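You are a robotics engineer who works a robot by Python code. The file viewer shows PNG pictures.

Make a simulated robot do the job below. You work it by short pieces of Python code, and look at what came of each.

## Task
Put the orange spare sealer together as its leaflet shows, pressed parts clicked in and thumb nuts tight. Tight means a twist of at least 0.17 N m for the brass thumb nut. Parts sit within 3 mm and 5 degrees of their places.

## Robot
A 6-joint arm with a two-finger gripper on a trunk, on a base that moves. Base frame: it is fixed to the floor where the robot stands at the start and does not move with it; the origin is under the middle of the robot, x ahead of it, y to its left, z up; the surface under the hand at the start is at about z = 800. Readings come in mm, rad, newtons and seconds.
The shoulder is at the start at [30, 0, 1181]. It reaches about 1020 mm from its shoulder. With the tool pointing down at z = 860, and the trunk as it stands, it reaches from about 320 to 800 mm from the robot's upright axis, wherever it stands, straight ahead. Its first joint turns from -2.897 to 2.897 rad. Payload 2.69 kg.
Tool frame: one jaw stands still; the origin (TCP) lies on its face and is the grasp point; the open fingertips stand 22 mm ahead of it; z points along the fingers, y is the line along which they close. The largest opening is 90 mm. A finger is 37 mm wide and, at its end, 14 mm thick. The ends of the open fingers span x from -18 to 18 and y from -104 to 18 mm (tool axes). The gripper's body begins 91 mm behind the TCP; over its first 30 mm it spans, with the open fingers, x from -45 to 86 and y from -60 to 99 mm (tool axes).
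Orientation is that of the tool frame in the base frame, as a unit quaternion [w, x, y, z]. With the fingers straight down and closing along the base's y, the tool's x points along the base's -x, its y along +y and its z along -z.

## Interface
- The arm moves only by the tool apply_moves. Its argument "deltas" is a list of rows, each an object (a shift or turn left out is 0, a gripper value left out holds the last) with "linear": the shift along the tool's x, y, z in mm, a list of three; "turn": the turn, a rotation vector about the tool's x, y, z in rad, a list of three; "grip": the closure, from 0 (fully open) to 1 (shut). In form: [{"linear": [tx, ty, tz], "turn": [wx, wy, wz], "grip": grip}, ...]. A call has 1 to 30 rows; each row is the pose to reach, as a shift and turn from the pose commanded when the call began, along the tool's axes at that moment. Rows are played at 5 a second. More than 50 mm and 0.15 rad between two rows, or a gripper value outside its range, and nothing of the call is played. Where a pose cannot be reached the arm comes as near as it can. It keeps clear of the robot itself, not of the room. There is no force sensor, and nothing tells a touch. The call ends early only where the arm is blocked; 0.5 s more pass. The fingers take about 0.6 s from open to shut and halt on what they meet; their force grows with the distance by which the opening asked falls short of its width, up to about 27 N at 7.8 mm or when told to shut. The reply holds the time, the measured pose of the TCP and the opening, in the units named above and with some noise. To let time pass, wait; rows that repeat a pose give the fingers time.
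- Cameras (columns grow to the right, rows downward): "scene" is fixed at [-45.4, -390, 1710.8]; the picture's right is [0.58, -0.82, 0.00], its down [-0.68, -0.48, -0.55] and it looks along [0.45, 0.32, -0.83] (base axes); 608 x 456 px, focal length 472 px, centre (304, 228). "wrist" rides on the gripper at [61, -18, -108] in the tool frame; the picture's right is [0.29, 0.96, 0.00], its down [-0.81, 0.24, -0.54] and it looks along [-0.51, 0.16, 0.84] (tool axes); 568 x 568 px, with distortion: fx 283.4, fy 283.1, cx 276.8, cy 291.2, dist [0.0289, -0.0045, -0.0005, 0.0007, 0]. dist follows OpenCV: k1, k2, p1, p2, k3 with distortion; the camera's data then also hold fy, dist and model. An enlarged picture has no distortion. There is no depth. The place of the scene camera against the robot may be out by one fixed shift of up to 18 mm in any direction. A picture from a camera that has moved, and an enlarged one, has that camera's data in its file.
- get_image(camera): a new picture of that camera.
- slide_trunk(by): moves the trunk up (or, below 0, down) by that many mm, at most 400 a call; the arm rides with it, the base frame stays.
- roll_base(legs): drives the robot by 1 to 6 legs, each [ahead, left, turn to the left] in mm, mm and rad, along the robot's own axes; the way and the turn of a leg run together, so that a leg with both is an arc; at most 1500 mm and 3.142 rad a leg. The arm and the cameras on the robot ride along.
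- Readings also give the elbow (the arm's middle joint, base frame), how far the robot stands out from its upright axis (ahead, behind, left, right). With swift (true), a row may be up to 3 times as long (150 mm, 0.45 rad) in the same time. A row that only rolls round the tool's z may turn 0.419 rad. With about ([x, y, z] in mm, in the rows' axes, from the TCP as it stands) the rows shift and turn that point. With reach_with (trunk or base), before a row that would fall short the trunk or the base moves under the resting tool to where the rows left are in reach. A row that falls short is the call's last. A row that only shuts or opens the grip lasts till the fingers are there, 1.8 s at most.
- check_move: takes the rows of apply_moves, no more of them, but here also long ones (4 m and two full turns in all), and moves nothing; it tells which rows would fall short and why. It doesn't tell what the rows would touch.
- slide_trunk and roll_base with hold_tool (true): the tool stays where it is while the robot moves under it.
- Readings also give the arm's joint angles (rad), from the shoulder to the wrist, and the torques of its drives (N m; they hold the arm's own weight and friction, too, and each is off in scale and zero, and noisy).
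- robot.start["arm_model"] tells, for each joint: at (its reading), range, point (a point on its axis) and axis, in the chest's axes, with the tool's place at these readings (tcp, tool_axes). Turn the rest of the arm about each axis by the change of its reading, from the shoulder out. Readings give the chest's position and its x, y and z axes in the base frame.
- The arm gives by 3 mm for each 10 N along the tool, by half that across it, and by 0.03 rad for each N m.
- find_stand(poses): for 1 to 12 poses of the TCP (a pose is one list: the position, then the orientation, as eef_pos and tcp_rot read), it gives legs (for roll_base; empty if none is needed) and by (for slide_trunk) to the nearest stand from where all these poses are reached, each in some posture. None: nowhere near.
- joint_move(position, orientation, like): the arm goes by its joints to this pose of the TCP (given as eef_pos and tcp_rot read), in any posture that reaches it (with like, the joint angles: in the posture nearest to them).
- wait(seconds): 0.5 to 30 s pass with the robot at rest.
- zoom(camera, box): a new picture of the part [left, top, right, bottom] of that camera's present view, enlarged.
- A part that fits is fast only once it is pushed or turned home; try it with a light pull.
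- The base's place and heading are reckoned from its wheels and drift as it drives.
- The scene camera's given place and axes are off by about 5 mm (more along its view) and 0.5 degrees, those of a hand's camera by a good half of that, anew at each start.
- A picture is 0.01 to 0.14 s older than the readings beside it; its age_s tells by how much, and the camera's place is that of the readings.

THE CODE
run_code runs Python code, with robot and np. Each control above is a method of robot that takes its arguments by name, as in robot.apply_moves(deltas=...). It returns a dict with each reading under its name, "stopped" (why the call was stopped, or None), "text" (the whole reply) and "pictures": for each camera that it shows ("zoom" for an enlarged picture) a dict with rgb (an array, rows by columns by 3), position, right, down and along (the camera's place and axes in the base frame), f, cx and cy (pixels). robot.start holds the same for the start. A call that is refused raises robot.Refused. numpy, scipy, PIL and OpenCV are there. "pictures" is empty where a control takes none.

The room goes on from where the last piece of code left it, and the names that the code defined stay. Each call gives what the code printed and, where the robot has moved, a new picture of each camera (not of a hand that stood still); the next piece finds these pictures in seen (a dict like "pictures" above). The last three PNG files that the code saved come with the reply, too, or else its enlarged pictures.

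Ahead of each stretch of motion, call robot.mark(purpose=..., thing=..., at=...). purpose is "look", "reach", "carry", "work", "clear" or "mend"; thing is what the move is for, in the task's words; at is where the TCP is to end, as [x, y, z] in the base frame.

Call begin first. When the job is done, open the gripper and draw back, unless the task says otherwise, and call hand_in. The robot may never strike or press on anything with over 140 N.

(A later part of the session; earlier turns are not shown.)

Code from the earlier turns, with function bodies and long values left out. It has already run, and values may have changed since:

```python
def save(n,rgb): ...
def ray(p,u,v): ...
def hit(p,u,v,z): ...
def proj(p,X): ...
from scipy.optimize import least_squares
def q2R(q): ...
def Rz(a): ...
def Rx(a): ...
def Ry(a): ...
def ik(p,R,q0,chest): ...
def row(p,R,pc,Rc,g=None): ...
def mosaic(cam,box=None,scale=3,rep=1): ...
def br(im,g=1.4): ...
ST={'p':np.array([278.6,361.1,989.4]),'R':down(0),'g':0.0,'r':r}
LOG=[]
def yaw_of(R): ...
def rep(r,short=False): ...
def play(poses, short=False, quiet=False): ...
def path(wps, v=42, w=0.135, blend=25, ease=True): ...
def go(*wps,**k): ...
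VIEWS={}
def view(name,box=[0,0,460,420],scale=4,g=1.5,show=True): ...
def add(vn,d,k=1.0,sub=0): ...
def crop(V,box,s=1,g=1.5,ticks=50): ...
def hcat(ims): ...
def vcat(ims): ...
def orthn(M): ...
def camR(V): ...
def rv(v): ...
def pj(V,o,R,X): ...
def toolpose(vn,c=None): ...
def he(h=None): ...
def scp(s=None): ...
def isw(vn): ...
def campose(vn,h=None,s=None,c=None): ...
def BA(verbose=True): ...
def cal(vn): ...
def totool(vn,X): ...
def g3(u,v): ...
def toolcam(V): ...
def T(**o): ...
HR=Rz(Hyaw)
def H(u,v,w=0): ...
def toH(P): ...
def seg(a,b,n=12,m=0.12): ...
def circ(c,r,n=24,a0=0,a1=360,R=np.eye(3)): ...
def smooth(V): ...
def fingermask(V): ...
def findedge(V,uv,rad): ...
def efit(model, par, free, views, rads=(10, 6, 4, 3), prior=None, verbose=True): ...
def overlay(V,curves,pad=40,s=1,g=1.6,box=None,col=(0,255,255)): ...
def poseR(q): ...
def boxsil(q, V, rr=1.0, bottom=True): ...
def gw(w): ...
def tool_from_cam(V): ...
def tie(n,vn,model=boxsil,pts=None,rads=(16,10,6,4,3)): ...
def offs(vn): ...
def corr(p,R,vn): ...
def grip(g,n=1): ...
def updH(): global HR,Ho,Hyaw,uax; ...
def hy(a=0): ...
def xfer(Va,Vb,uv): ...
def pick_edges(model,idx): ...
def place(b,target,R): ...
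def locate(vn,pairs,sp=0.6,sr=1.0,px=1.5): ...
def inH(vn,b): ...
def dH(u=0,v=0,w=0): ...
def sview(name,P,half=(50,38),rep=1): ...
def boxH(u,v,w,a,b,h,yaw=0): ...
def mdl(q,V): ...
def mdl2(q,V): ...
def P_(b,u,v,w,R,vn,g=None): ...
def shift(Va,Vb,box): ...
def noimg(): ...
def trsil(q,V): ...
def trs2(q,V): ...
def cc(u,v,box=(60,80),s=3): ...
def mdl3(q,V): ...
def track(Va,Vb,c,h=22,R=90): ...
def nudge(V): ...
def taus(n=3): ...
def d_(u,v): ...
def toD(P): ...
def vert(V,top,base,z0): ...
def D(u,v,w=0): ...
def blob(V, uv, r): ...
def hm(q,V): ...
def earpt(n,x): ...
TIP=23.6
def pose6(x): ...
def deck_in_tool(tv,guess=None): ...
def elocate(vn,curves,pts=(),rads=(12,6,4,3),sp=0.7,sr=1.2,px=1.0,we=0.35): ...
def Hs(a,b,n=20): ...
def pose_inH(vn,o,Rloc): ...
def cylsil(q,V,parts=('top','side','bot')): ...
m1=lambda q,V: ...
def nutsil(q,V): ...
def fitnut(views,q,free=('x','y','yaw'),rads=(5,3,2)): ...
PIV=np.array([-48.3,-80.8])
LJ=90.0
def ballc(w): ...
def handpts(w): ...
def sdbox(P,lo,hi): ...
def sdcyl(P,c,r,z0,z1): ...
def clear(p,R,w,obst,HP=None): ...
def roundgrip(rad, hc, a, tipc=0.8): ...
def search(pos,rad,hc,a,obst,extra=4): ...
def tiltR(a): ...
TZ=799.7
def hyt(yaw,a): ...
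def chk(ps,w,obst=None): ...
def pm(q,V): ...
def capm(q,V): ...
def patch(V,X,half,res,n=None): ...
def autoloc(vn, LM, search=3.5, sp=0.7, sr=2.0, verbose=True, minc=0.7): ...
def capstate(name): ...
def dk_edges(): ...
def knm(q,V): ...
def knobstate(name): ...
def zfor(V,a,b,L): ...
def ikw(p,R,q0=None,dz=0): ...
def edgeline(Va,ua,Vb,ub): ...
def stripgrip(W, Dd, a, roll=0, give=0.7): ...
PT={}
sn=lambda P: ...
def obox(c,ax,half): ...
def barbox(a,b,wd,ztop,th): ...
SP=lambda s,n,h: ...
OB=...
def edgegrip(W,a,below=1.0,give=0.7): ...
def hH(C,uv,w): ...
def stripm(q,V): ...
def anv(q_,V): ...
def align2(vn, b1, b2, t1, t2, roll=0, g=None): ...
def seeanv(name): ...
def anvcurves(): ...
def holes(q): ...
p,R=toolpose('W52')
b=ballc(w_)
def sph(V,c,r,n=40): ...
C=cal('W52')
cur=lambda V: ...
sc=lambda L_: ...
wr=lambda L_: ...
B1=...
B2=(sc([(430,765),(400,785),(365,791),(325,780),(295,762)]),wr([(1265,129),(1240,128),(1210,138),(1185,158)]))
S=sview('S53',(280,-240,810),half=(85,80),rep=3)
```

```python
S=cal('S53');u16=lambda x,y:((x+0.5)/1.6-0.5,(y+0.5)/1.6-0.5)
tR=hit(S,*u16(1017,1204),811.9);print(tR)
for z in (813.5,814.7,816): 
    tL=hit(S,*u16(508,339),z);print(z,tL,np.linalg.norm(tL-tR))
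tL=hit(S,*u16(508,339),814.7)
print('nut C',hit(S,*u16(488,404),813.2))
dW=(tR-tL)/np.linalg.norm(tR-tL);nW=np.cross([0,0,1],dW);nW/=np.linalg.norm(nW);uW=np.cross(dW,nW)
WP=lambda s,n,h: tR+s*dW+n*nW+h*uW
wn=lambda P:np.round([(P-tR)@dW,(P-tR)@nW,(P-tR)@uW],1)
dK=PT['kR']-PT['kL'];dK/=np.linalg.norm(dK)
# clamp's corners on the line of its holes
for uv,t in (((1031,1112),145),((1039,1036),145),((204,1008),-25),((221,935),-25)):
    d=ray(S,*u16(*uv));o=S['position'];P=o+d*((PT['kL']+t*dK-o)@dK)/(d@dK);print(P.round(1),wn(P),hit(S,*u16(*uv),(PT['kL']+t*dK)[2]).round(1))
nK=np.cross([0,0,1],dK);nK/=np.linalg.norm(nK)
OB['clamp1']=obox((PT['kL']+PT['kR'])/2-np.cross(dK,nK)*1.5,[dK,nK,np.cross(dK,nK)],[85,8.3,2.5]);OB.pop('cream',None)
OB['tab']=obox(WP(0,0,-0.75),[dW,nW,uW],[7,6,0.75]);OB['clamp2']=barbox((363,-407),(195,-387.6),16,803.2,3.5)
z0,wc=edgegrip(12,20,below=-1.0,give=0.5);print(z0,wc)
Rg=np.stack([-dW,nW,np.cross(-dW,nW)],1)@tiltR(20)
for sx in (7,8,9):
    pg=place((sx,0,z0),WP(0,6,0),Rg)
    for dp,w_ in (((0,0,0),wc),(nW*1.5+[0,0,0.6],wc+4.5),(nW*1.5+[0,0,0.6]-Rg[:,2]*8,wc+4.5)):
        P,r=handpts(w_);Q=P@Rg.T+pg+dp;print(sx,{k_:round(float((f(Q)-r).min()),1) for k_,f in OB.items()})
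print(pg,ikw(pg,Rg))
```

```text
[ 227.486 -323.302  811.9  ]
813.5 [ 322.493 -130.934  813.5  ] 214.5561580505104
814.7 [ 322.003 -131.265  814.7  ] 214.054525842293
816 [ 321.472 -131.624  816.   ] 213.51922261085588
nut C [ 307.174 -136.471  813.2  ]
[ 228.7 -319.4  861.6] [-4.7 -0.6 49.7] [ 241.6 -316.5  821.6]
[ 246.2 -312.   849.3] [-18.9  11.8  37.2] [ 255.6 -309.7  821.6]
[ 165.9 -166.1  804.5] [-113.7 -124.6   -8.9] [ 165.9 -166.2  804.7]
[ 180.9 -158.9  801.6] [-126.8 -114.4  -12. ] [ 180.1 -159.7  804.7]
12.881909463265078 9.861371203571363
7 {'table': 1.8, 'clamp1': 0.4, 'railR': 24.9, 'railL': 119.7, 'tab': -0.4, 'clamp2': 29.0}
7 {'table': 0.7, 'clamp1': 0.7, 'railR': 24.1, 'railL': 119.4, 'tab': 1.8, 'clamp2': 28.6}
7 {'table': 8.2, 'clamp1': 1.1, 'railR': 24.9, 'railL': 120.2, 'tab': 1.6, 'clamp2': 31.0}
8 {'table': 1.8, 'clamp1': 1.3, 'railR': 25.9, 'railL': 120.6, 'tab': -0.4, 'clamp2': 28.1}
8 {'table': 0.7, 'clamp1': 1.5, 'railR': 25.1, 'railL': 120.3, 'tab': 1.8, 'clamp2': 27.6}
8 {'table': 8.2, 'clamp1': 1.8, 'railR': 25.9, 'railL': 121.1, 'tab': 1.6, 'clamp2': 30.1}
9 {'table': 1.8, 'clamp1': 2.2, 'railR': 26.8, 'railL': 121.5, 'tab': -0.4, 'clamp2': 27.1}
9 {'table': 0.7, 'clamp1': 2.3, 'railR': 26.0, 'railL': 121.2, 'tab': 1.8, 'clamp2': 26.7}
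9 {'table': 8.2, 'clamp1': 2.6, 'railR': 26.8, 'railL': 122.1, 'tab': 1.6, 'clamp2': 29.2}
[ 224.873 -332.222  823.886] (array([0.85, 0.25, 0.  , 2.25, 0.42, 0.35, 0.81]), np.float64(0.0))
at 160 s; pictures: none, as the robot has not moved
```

```python
SX=8.5
pg=place((SX,0,z0),WP(0,6,0),Rg);p2=pg+nW*1.5+[0,0,0.6]
p=ST['p'];R=ST['R']
robot.mark(purpose='clear',thing='cream strip',at=(p-R[:,2]*25).tolist())
pa=p+[0,0,4.5]+dH(0,0.8,0) if False else p+[0,0,4.5]+HR[:,1]*0.8
ps=path([(pa,R,None),(pa-R[:,2]*16,R,None)],v=8,blend=2)[:-1]
ST0=dict(ST);ST['p']=ps[-1][0]
p3=place((0,0,TIP),H(70,-6,122),R)
ps2=path([(p3,R,None),((262,-150,925),Rg,gw(14.5)),(p2-Rg[:,2]*45+[0,0,5],Rg,None),(p2-Rg[:,2]*14,Rg,None)],v=40,blend=30)
ST['p']=ST0['p']
chk(ps[2:]+ps2[:8],17)
for p_,R_,g_ in ps+ps2: print(p_.round(0),end=' ')
play(ps,quiet=True)
robot.mark(purpose='reach',thing='heating wire',at=pg.tolist())
play(ps2)
V=view('W54',[100,0,440,420],4,g=1.3)
S=sview('S54',H(-20,0,75),half=(70,60),rep=2);save('a.png',crop(VIEWS['S54'],[0,0,840,720],2,1.3))
```

```text
least clearance (1.701623994853157, 'anvil')
[321. 233. 888.] [320. 233. 893.] [318. 233. 899.] [316. 233. 904.] [313. 223. 910.] [303. 195. 926.] [294. 161. 939.] [289. 125. 941.] [285.  87. 939.] [282.  49. 937.] [278.  11. 934.] [274. -27. 932.] [270. -64. 930.] [ 267. -102.  928.] [ 262. -140.  925.] [ 255. -176.  917.] [ 245. -211.  907.] [ 235. -246.  896.] [ 225. -281.  885.] [ 216. -316.  874.] [ 219. -329.  849.] [ 222. -330.  838.] t 165.9 pos [ 221.7 -330.4  836.3] err [-0.367  0.076 -1.347] rot err mrad [ 3. -0. -1.] yaw -116.56 open 15.0 stop None
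   q [0.86, 0.218, 0.0, 2.246, 0.407, 0.384, 0.815] tau [0.14, -18.44, -1.88, -10.71, 0.1, -0.45, 0.13] chest [-139.3, -1.2, 940.1]
at 166 s; pictures: scene, wrist, W54.png, a.png
```

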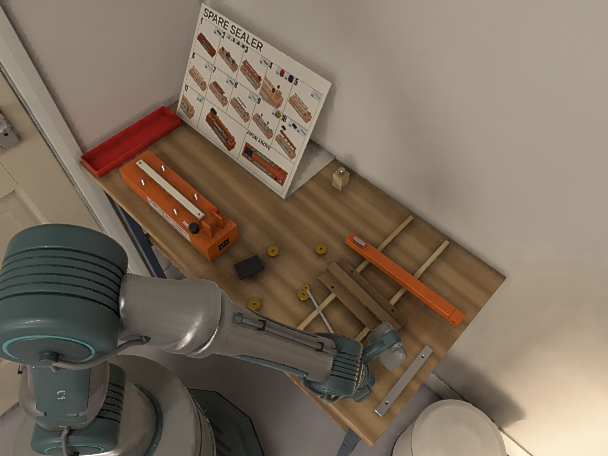

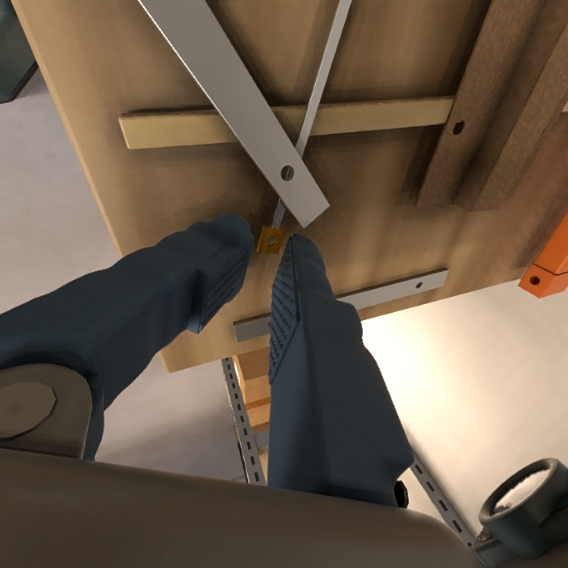

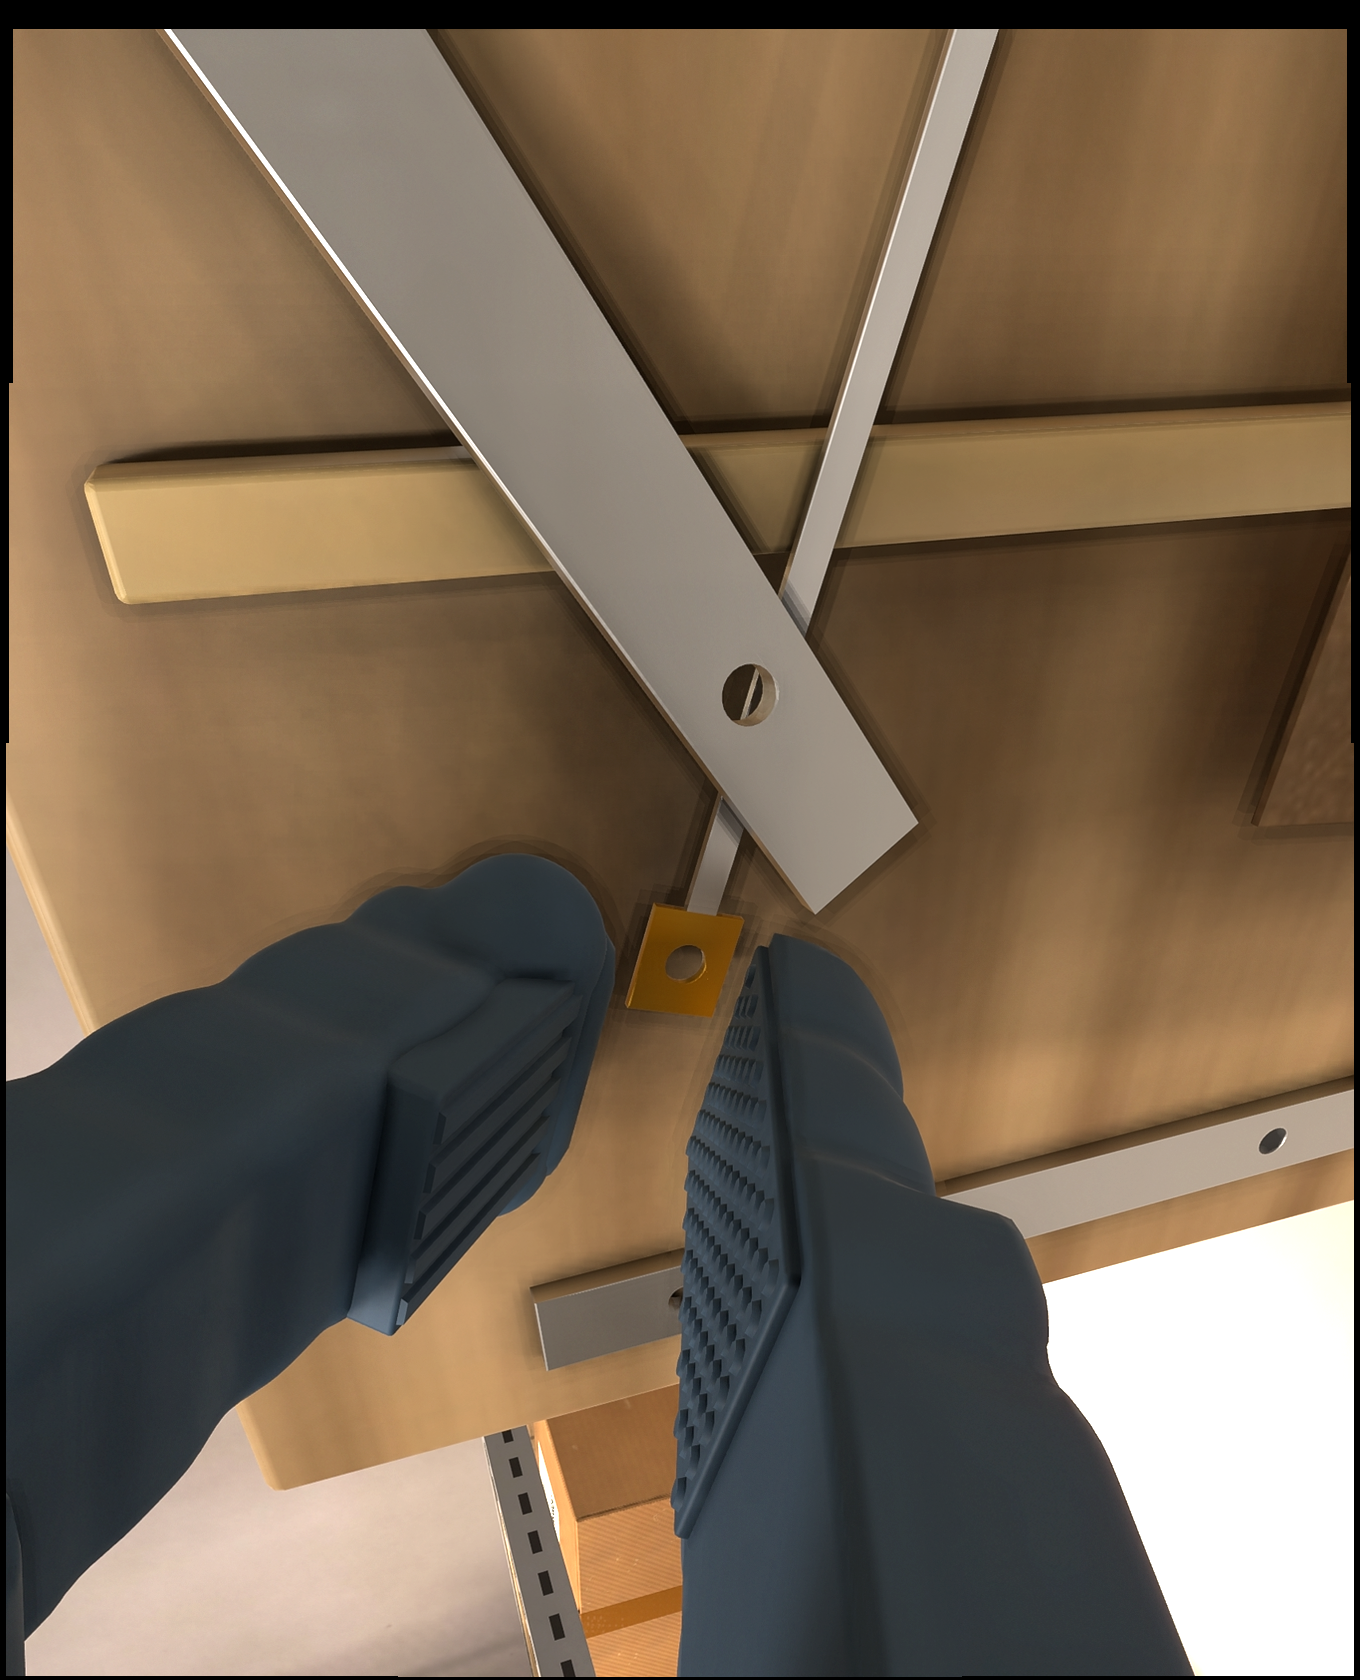

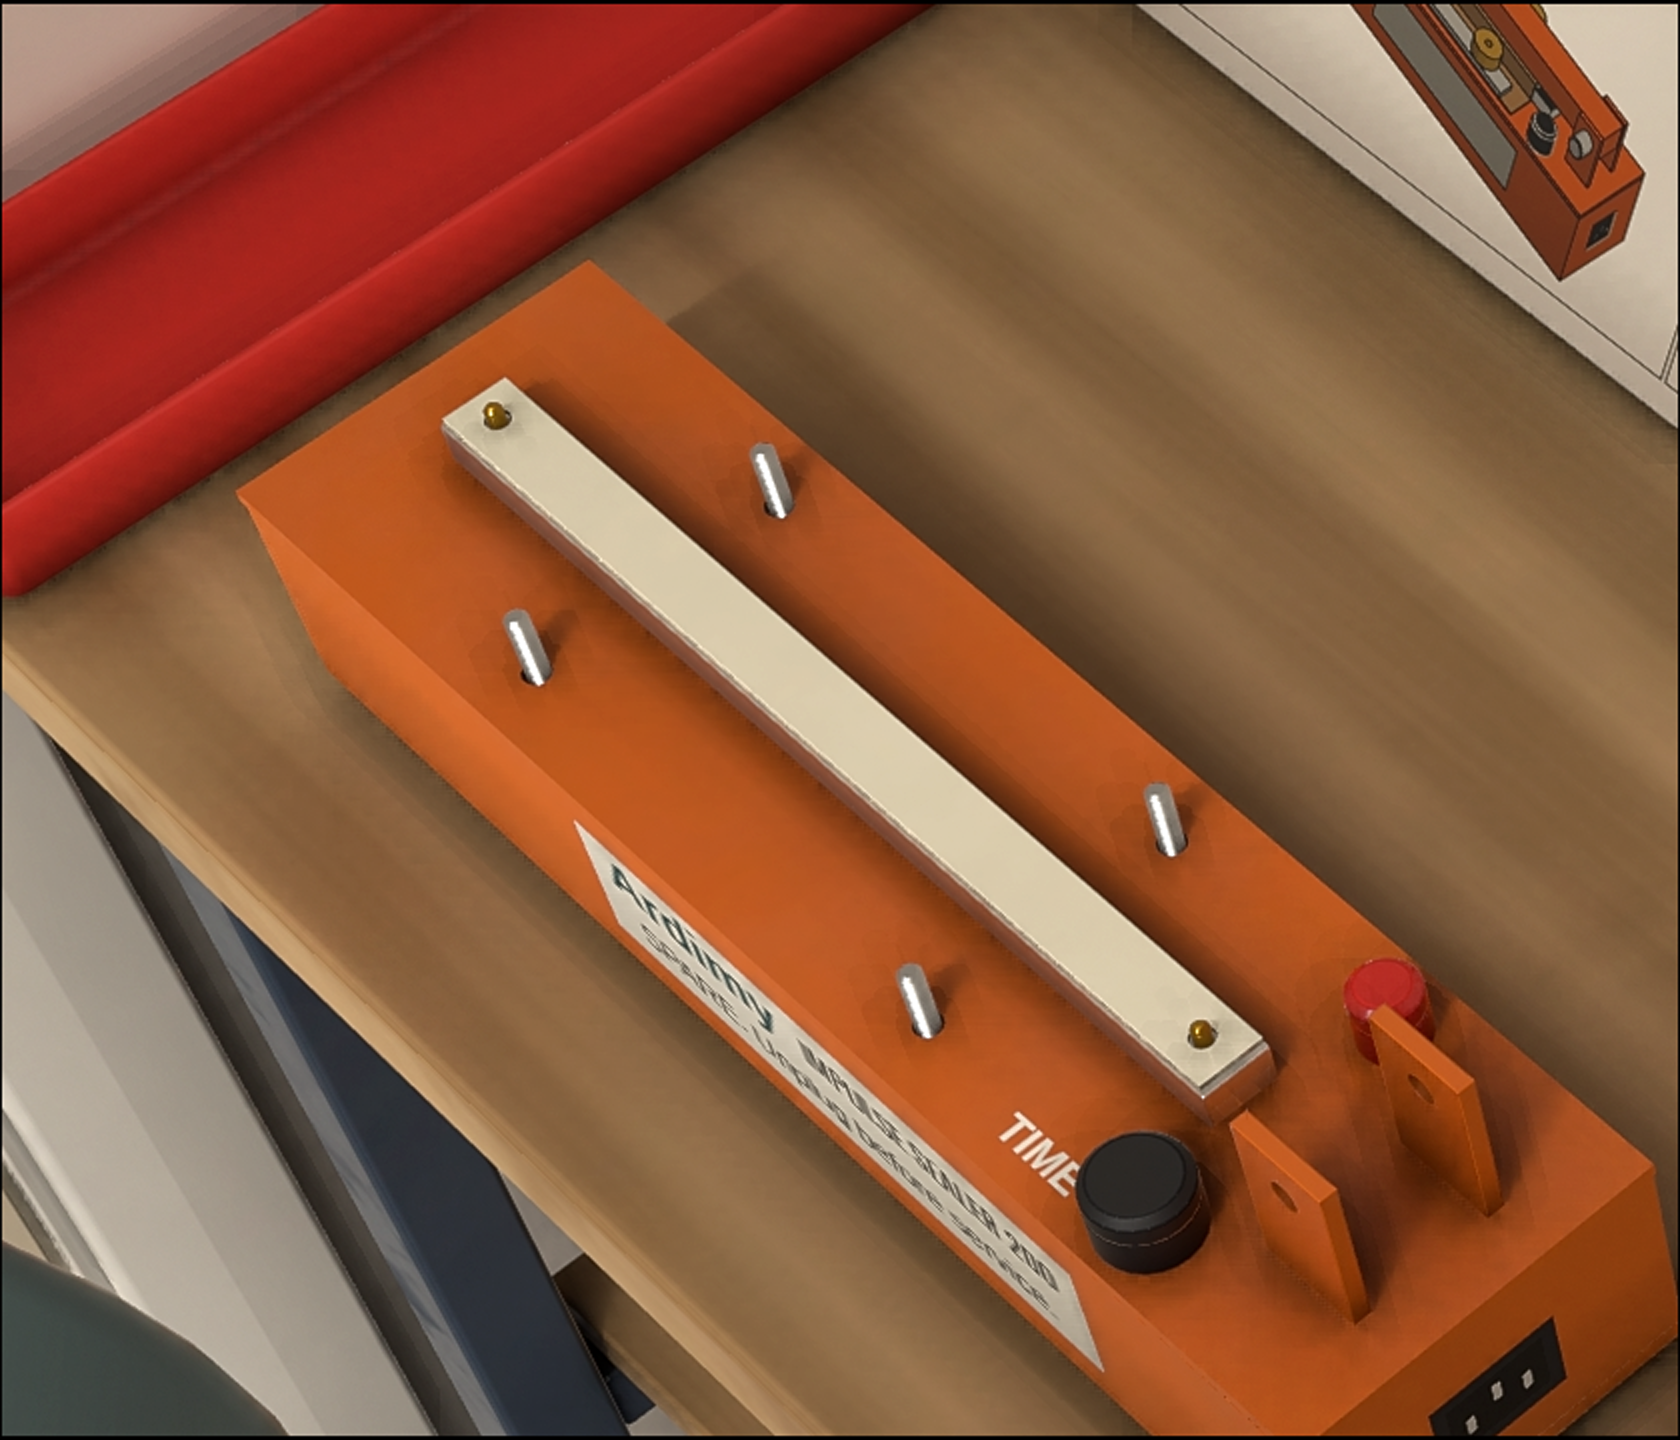

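```python
for n,(a_,b_,c_) in {'tabR':((685,964),(766,1163),(1017,1204)),'tr1':((630,1008),(722,1190),(1011,1249)),'tr2':((712,1017),(790,1193),(1061,1221)),'tr3':((744,917),(811,1136),(1026,1160)),'tr4':((657,906),(742,1133),(975,1188)),'k3':((816,913),(850,1157),(1032,1113)),'kR':((750,695),(801,1046),(911,1057))}.items():
    P,res=T(W54=a_,W48b=b_,S53=u16(*c_));P2,res2=T(W54=a_,S53=u16(*c_));print(n,wn(P),res,wn(P2),res2)
p,R=toolpose('W54');print('tip',wn(p+R@[18.5,0,TIP]),'ball',wn(p+R@np.r_[0,ballc(15)]),offs('W54')[0])
C=cal('W54')
for uv in [(955,30),(998,30),(833,425),(875,425),(688,908),(717,912)]:
    d=ray(C,*uv);o=C['position'];print(wn(o+d*((tR-o)@uW)/(d@uW)))
```

```text
tabR [-0.3 -0.   0. ] [0.56 0.37 0.26] [-0.3  0.4 -1.3] [0.08 0.08]
tr1 [ 6.7 -5.8  0.3] [0.66 0.45 0.3 ] [ 6.7 -5.3 -1.1] [0.11 0.11]
tr2 [6.7 6.1 0.2] [0.68 0.59 0.33] [ 6.7  6.4 -1.2] [0.12 0.12]
tr3 [-7.1  6.2 -0.7] [0.79 0.5  0.4 ] [-7.1  7.  -2.7] [0.14 0.14]
tr4 [-7.  -5.9 -0.2] [0.7  0.51 0.4 ] [-7.  -5.2 -2.1] [0.07 0.07]
k3 [-12.7  10.    9.1] [0.8  0.48 0.46] [-12.8  10.6   7.3] [0.33 0.33]
kR [-34.1  -5.2   6.7] [0.68 0.37 0.4 ] [-34.3  -4.4   4.3] [0.12 0.12]
tip [-10.1   6.5   2.9] ball [  8.4 -23.   10.7] [ 0.046 -0.003 -0.831]
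[-89.4  -2.   -0. ]
[-90.8   1.9   0. ]
[-59.8  -2.2   0. ]
[-61.    2.2  -0. ]
[-8.2 -2.   0. ]
[-8.3  1.9  0. ]
at 166 s; pictures: none, as the robot has not moved
```

```python
locate('W54',[(WP(-0.2,0,0.3),(685,964)),(WP(6.8,-6,0.3),(630,1008)),(WP(6.8,6,0.3),(712,1017)),(WP(-7.2,6,0.3),(744,917)),(WP(-7.2,-6,0.3),(657,906))],sp=0.6,sr=1.0)
print(offs('W54')[0])
pg=place((SX,0,z0),WP(-0.2,6,0.3),Rg)
pa,Ra=corr(pg+nW*1.3+[0,0,0.4],Rg,'W54');pb,_=corr(pg+nW*-0.2,Rg,'W54')
go((pa,Ra,gw(14.5)),(pb,Ra,gw(14.5)),v=6,blend=1)
V=view('W55',[130,130,360,400],6,g=1.3)
p,R=toolpose('W55');print('pad',wn(p+R@[SX,0,z0]),'tip',wn(p+R@[0,0,TIP]),'ball',wn(p+R@np.r_[0,ballc(ST['r']['opening'])]))
```

```text
view corr [-0.298 -0.596  0.41  -0.019 -0.047 -0.112] res px [ 0.8 -0.3 -2.5 -0.7  0.3  0.2  0.9  2.5 -0.1 -0.7]
[-0.251 -0.598 -0.421]
t 167.2 pos [ 226.  -332.2  824.6] err [ 0.748 -1.289 -0.016] rot err mrad [ 5. -5.  1.] yaw -116.42 open 15.0 stop None
   q [0.853, 0.248, 0.0, 2.248, 0.438, 0.353, 0.787] tau [1.28, -19.68, -1.38, -9.63, 0.25, -0.4, 0.05] chest [-139.3, -1.2, 940.1]
pad [0.2 6.4 1.2] tip [ 8.6 10.1 -8.9] ball [  8.7 -19.4  -1.1]
at 167 s; pictures: scene, wrist, W55.png
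```

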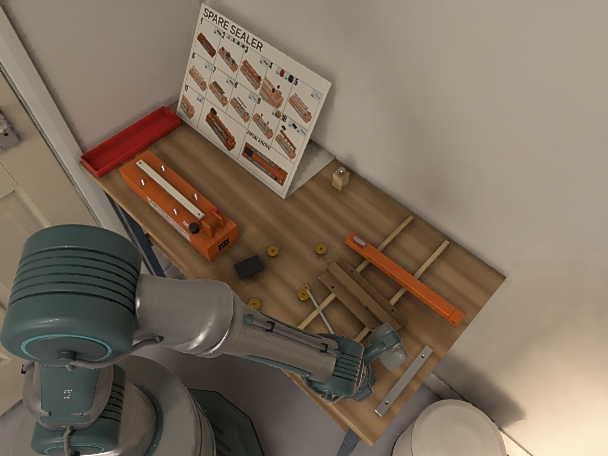

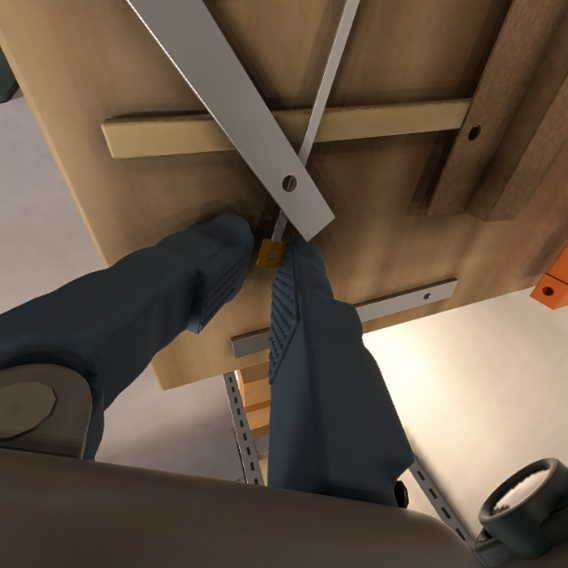

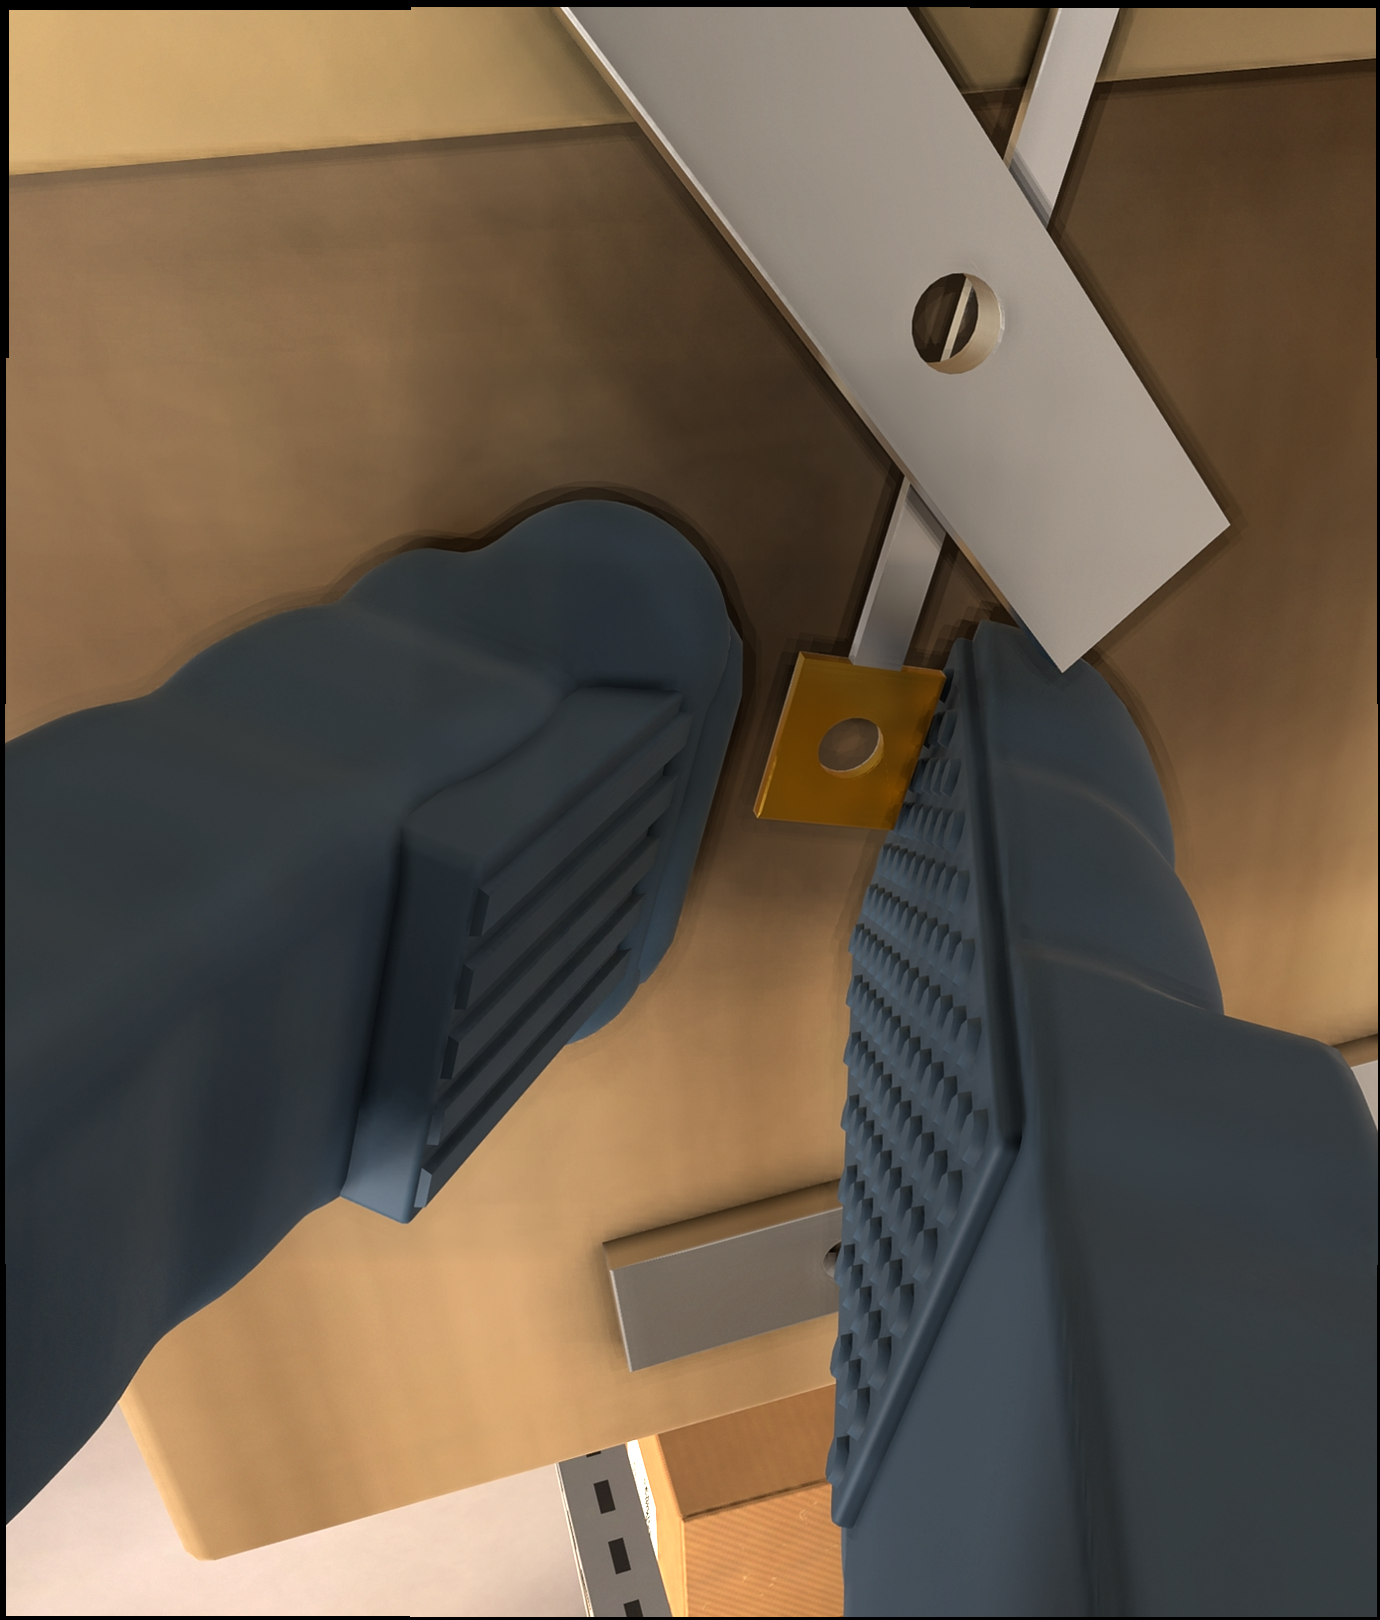

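```python
cs=[(WP(-0.2,0,0.3),(851,747)),(WP(6.8,-6,0.3),(759,818)),(WP(6.8,6,0.3),(894,829)),(WP(-7.2,6,0.3),(946,672)),(WP(-7.2,-6,0.3),(806,654))]
locate('W55',cs,sp=0.6,sr=1.0);p,R=toolpose('W55')
for P,uv in cs: print((R.T@(P-p)).round(2))
print('pad',wn(p+R@[SX,0,z0]),'tip',wn(p+R@[0,0,TIP]),offs('W55')[0])
e=(R.T@(WP(0,-6,0.3)-p))[1:]
for w_ in np.arange(12,3,-1.): print(w_,wn(p+R@np.r_[0,ballc(w_)]),round(np.linalg.norm(ballc(w_)-e)-10,2))
def tabm(q,V):
    Rr=Rz(q['rz']/1000)@Ry(q['ry']/1000)@Rx(np.radians(q['roll']));o=np.array([q['x'],q['y'],q['z']]);f=lambda P:o+np.array(P,float)@Rr.T
    return [f(seg((-7,-6,0),(-7,6,0),10)),f(seg((-7,6,0),(7,6,0),10)),f(seg((-7,-6,1.5),(7,-6,1.5),10)),f(seg((7,-6,1.5),(7,-3,1.5),4)),f(seg((7,3,1.5),(7,6,1.5),4))]
```

```text
view corr [ 0.404  0.564 -0.403  0.084 -0.14  -0.138] res px [ 0.8 -1.2 -1.5 -2.4  0.2 -0.4  1.5  2.9 -0.8  0.9]
[ 8.17 -6.26 11.13]
[  1.17 -11.89   9.05]
[ 1.17 -0.62 13.17]
[15.17 -0.63 13.21]
[ 15.17 -11.9    9.08]
pad [-0.5  6.5  0.8] tip [ 7.9 10.2 -9.3] [ 0.473 -0.631  0.059]
12.0 [  8.  -16.8   0.4] 0.79
11.0 [  8. -16.   1.] -0.01
10.0 [  8.  -15.1   1.7] -0.76
9.0 [  8.  -14.3   2.3] -1.44
8.0 [  8.  -13.5   3. ] -2.03
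7.0 [  8.  -12.7   3.7] -2.51
6.0 [  8.  -11.9   4.4] -2.84
5.0 [  8.  -11.1   5.1] -3.02
4.0 [  8.  -10.3   5.8] -3.02
at 167 s; pictures: none, as the robot has not moved
```

```python
grip(gw(6.8))
V=view('W56',[130,0,400,400],4,g=1.3)
```

```text
t 168.3 pos [ 226.3 -332.3  823.3] err [ 1.048 -1.389 -1.316] rot err mrad [ 4.  2. -0.] yaw -116.44 open 6.7 stop None
at 168 s; pictures: scene, wrist, W56.png
```

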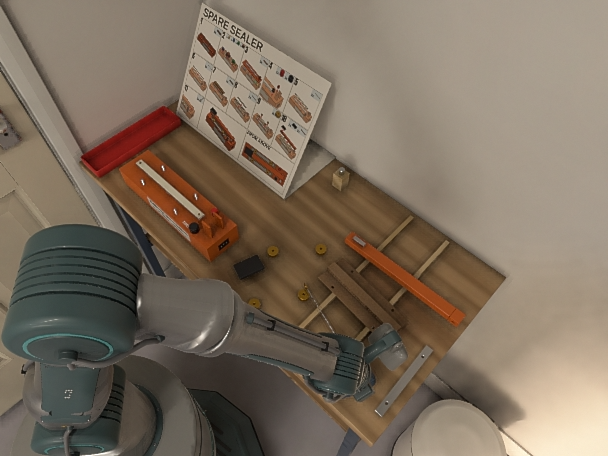

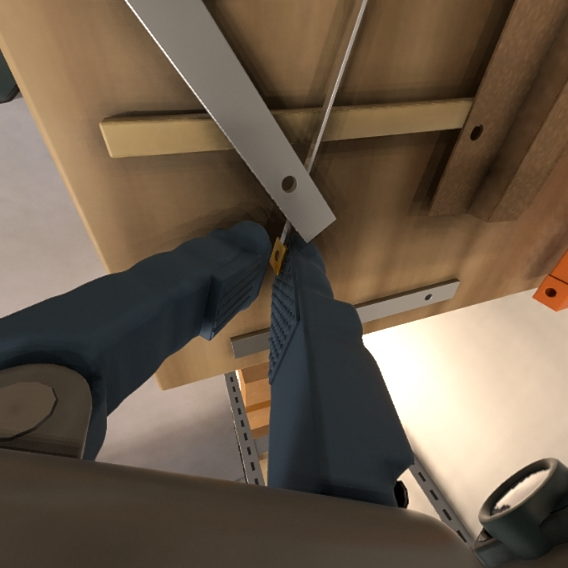

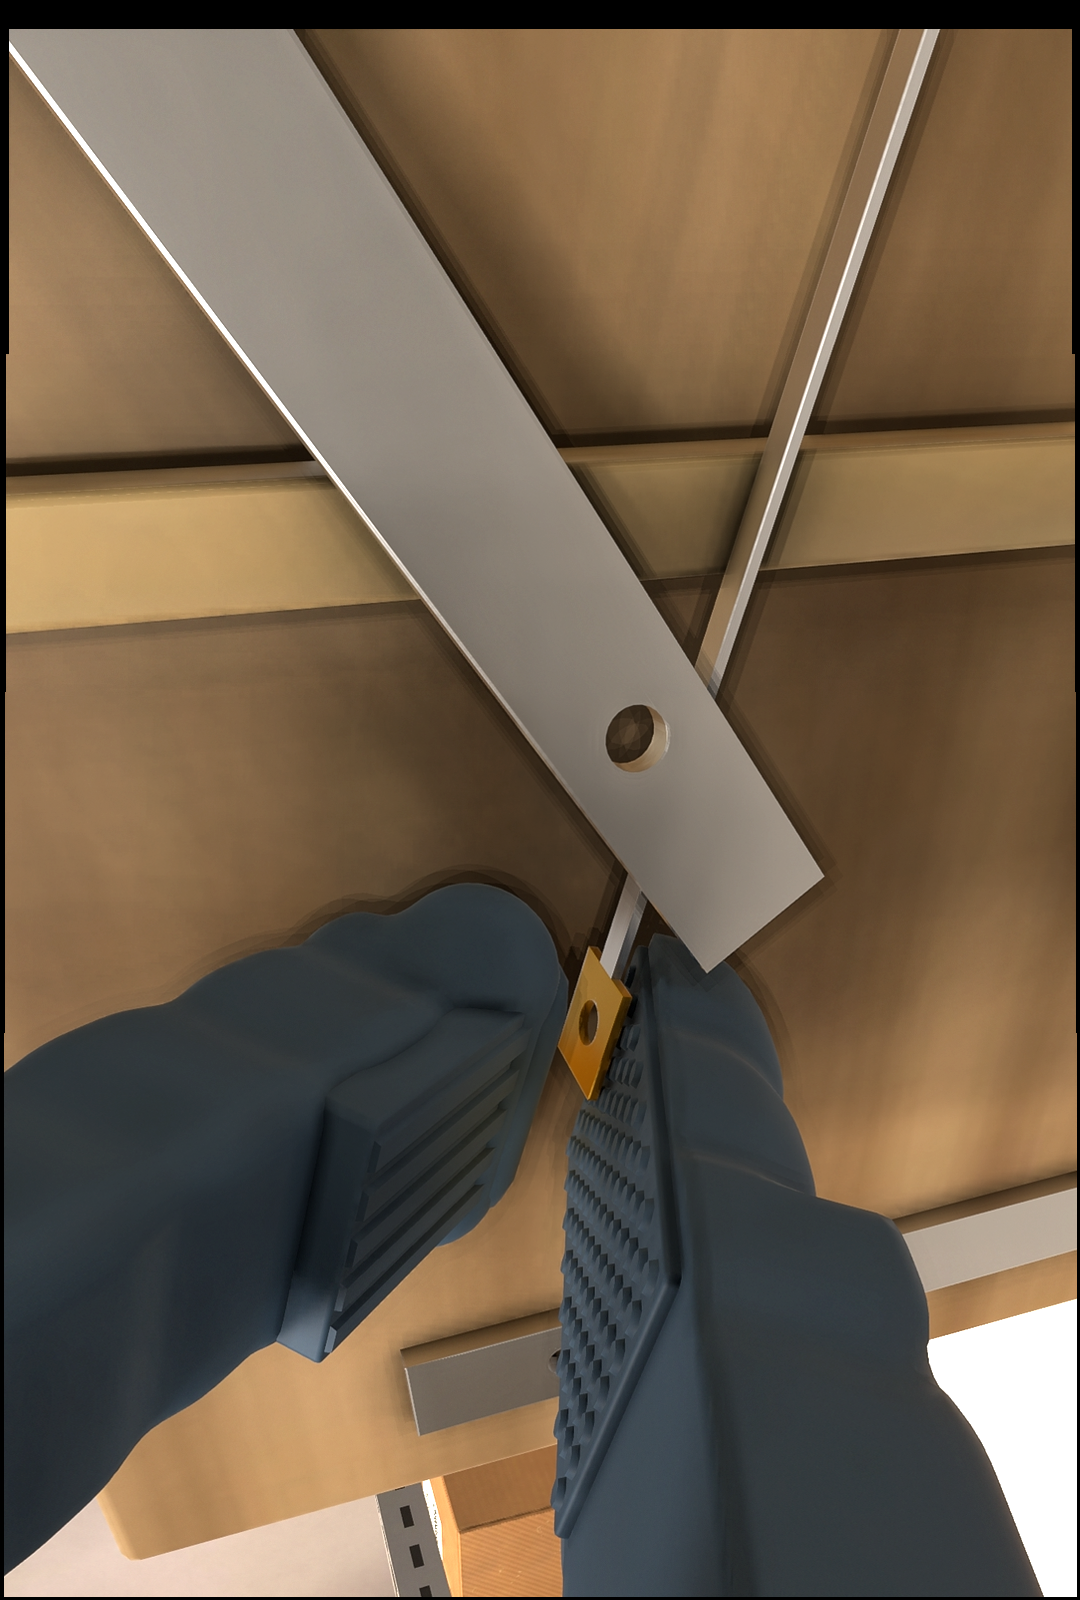

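```python
V=view('W56z',[235,205,330,300],6,show=False)
S=sview('S56',(322,-131,815),half=(22,17),rep=4)
a=crop(V,[0,0,570,570],2,1.7);b=crop(VIEWS['S56'],[0,0,264,204],4,1.5)
c=crop(VIEWS['W55'],[700,560,1040,900],3,1.7)
save('a.png',hcat([a,c[:,:660]]));save('b.png',b)
```

```text
at 168 s; pictures: a.png, b.png
```

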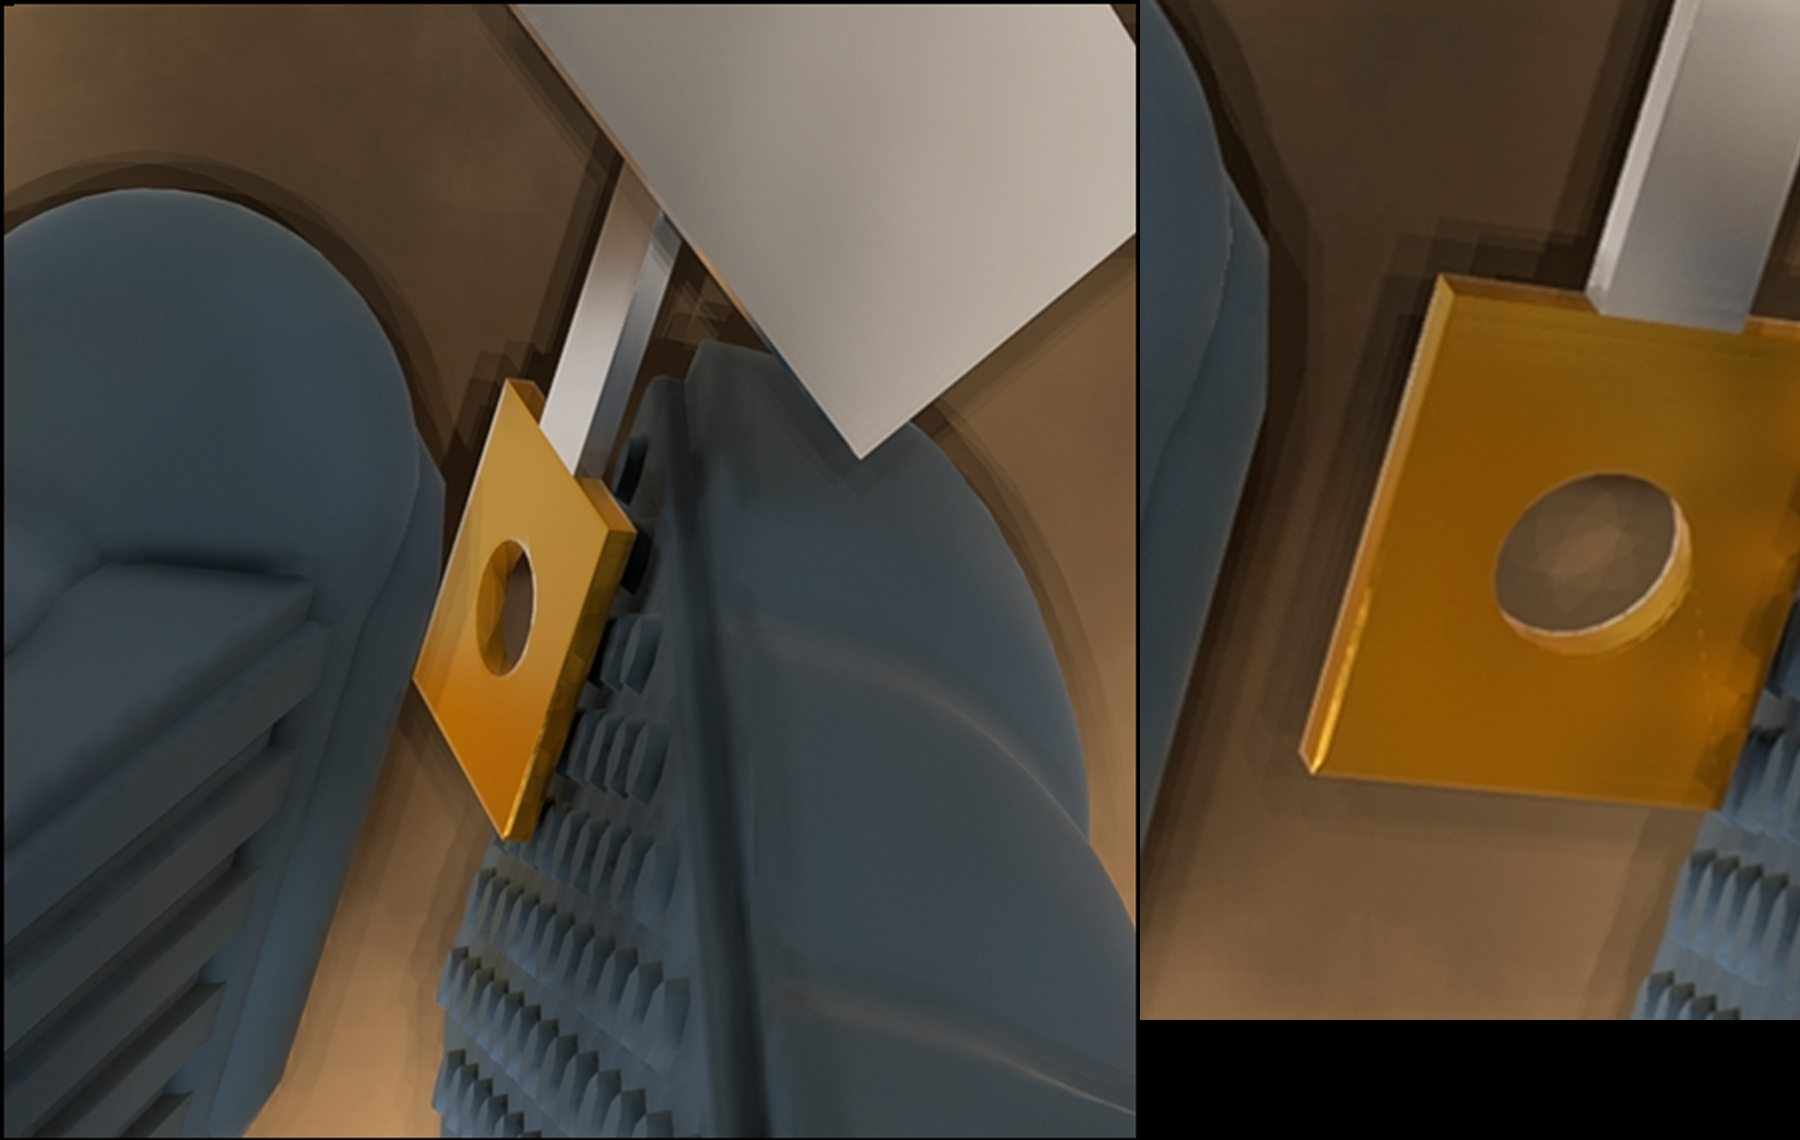

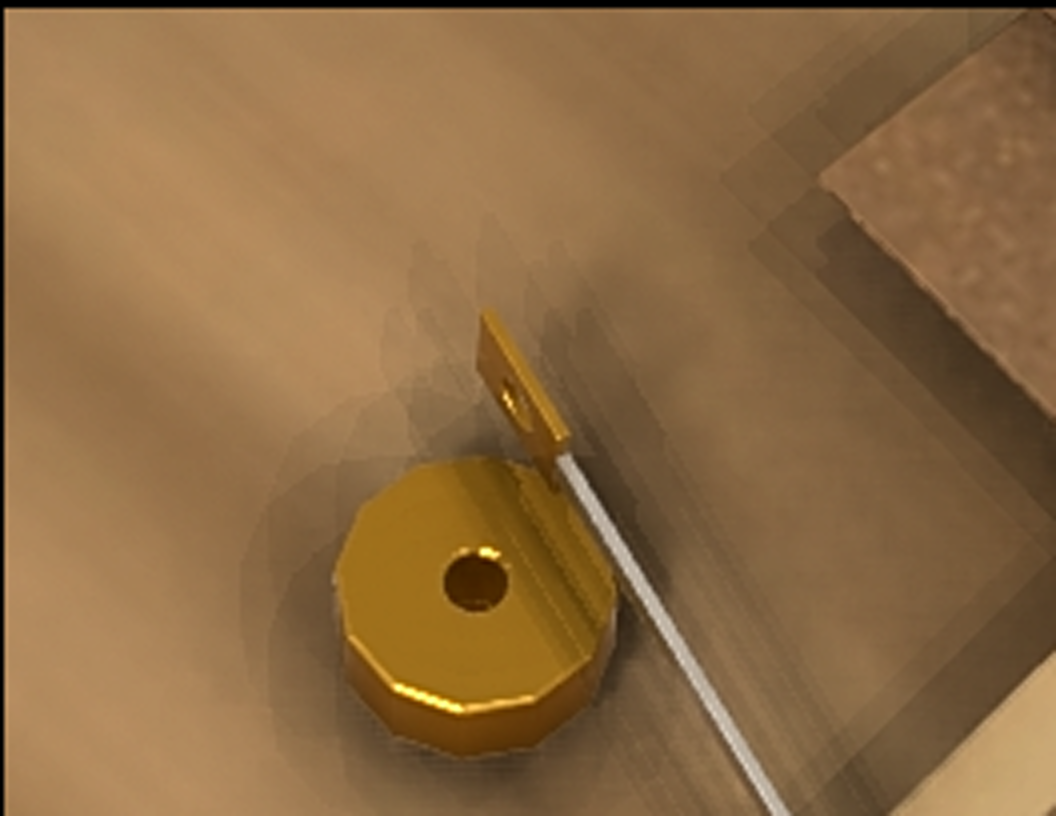

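```python
Vt=toolcam(VIEWS['W56z']);h2=lambda x,y:((x+.5)/2-.5,(y+.5)/2-.5)
uv=np.array([h2(508,380),h2(607,528),h2(503,838),h2(413,678),h2(506,607),h2(635,533),h2(530,840)])
Pm=np.array([(7,-6,0),(7,6,0),(-7,6,0),(-7,-6,0),(0,0,0),(7,6,1.5),(-7,6,1.5)],float)
def f(x):
    Rr=Rz(x[4]/1000)@Ry(x[5]/1000)@Rx(np.radians(x[3]));return np.r_[(proj(Vt,x[:3]+Pm@Rr.T)-uv).ravel(),x[4]/10,x[5]/10]
s=least_squares(f,[8,-4,11,-70,0,0]);print(s.x.round(2),s.fun.round(1));x=s.x;Rr=Rz(x[4]/1000)@Ry(x[5]/1000)@Rx(np.radians(x[3]))
p,R=toolpose('W56z')
for P in Pm: print((x[:3]+Rr@P).round(1),wn(p+R@(x[:3]+Rr@P)))
print('tip',wn(p+R@[0,0,TIP]),(p+R@[0,0,TIP])[2]-TZ,offs('W56z')[0])
# flat tab in W55
Vt=toolcam(VIEWS['W55']);h3=lambda x,y:((x-1140+.5)/3-.5+700,(y+.5)/3-.5+560)
uv=np.array([h3(1452,293),(946,673),h3(1720,808),h3(1315,772),h3(1594,565),h3(1441,274),h3(1300,750)])
Pm=np.array([(7,-6,0),(7,6,0),(-7,6,0),(-7,-6,0),(0,0,0),(7,-6,1.5),(-7,-6,1.5)],float)
s=least_squares(f,[8,-6,11,20,0,0]);print(s.x.round(2),s.fun.round(1))
```

```text
[  7.04  -3.5   13.7  -71.11  -6.76  18.79] [ 0.   0.8 -1.1 -0.3 -2.1 -0.7  0.3  0.6 -1.3  0.4  2.7 -0.5  1.5 -0.3 -0.7  1.9]
[14.1 -5.5 19.2] [-5.6  3.9 -7.7]
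[13.9 -1.6  7.9] [-5.4  3.7  4.3]
[-0.  -1.5  8.2] [8.6 3.9 4.1]
[ 0.1 -5.4 19.5] [ 8.4  4.  -7.9]
[ 7.  -3.5 13.7] [ 1.5  3.9 -1.8]
[14.  -0.2  8.4] [-5.4  5.2  4.3]
[-0.  -0.1  8.6] [8.6 5.4 4.1]
tip [ 8.5 10.5 -9.9] 2.1584858329083545 [ 0.667 -1.292 -0.549]
[ 7.98 -6.24 11.28 22.07 -6.11 -1.37] [ 1.4  0.8 -0.5  1.8  0.4 -0.8  0.3  1.7  0.3 -0.8 -1.4 -1.9 -0.5 -0.8 -0.6 -0.1]
at 168 s; pictures: none, as the robot has not moved
```

```python
robot.mark(purpose='mend',thing='heating wire',at=(ST['p']+nW*9).tolist())
R11=np.stack([-dW,nW,np.cross(-dW,nW)],1)@tiltR(11);z11=11.2
pa=ST['p']+nW*7.0+dW*1.0+[0,0,0.5]
pb,Rb=corr(place((SX,0,z11),WP(1.3,16.0,2.2),R11),R11,'W56z')
for p_,R_,w_ in ((pa,ST['R'],6.8),(pb,Rb,19)):
    P,r=handpts(w_);Q=P@R_.T+p_+offs('W56z')[0];print({k_:round(float((f(Q)-r).min()),1) for k_,f in OB.items()})
ps=path([(pa,None,None)],v=5)
play(ps,quiet=True)
go((pb,Rb,gw(19)),v=5,w=0.08)
V=view('W57',[130,0,400,400],4,g=1.3)
S=sview('S57',(322,-131,815),half=(22,17),rep=2);save('b.png',crop(VIEWS['S57'],[0,0,264,204],3,1.5))
```

```text
{'table': 2.5, 'clamp1': 3.0, 'railR': 30.9, 'railL': 125.3, 'tab': -6.3, 'clamp2': 24.0}
{'table': 1.9, 'clamp1': 5.5, 'railR': 29.3, 'railL': 126.8, 'tab': -2.8, 'clamp2': 23.0}
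t 170.8 pos [ 234.7 -338.4  825.1] err [-0.154 -1.322 -0.414] rot err mrad [ 2. -1.  0.] yaw -116.27 open 18.7 stop None
   q [0.815, 0.311, 0.0, 2.11, 0.155, 0.545, 1.089] tau [0.64, -22.08, -1.31, -10.25, 0.07, -0.38, 0.07] chest [-139.1, -1.3, 940.1]
at 171 s; pictures: scene, wrist, W57.png, b.png
```

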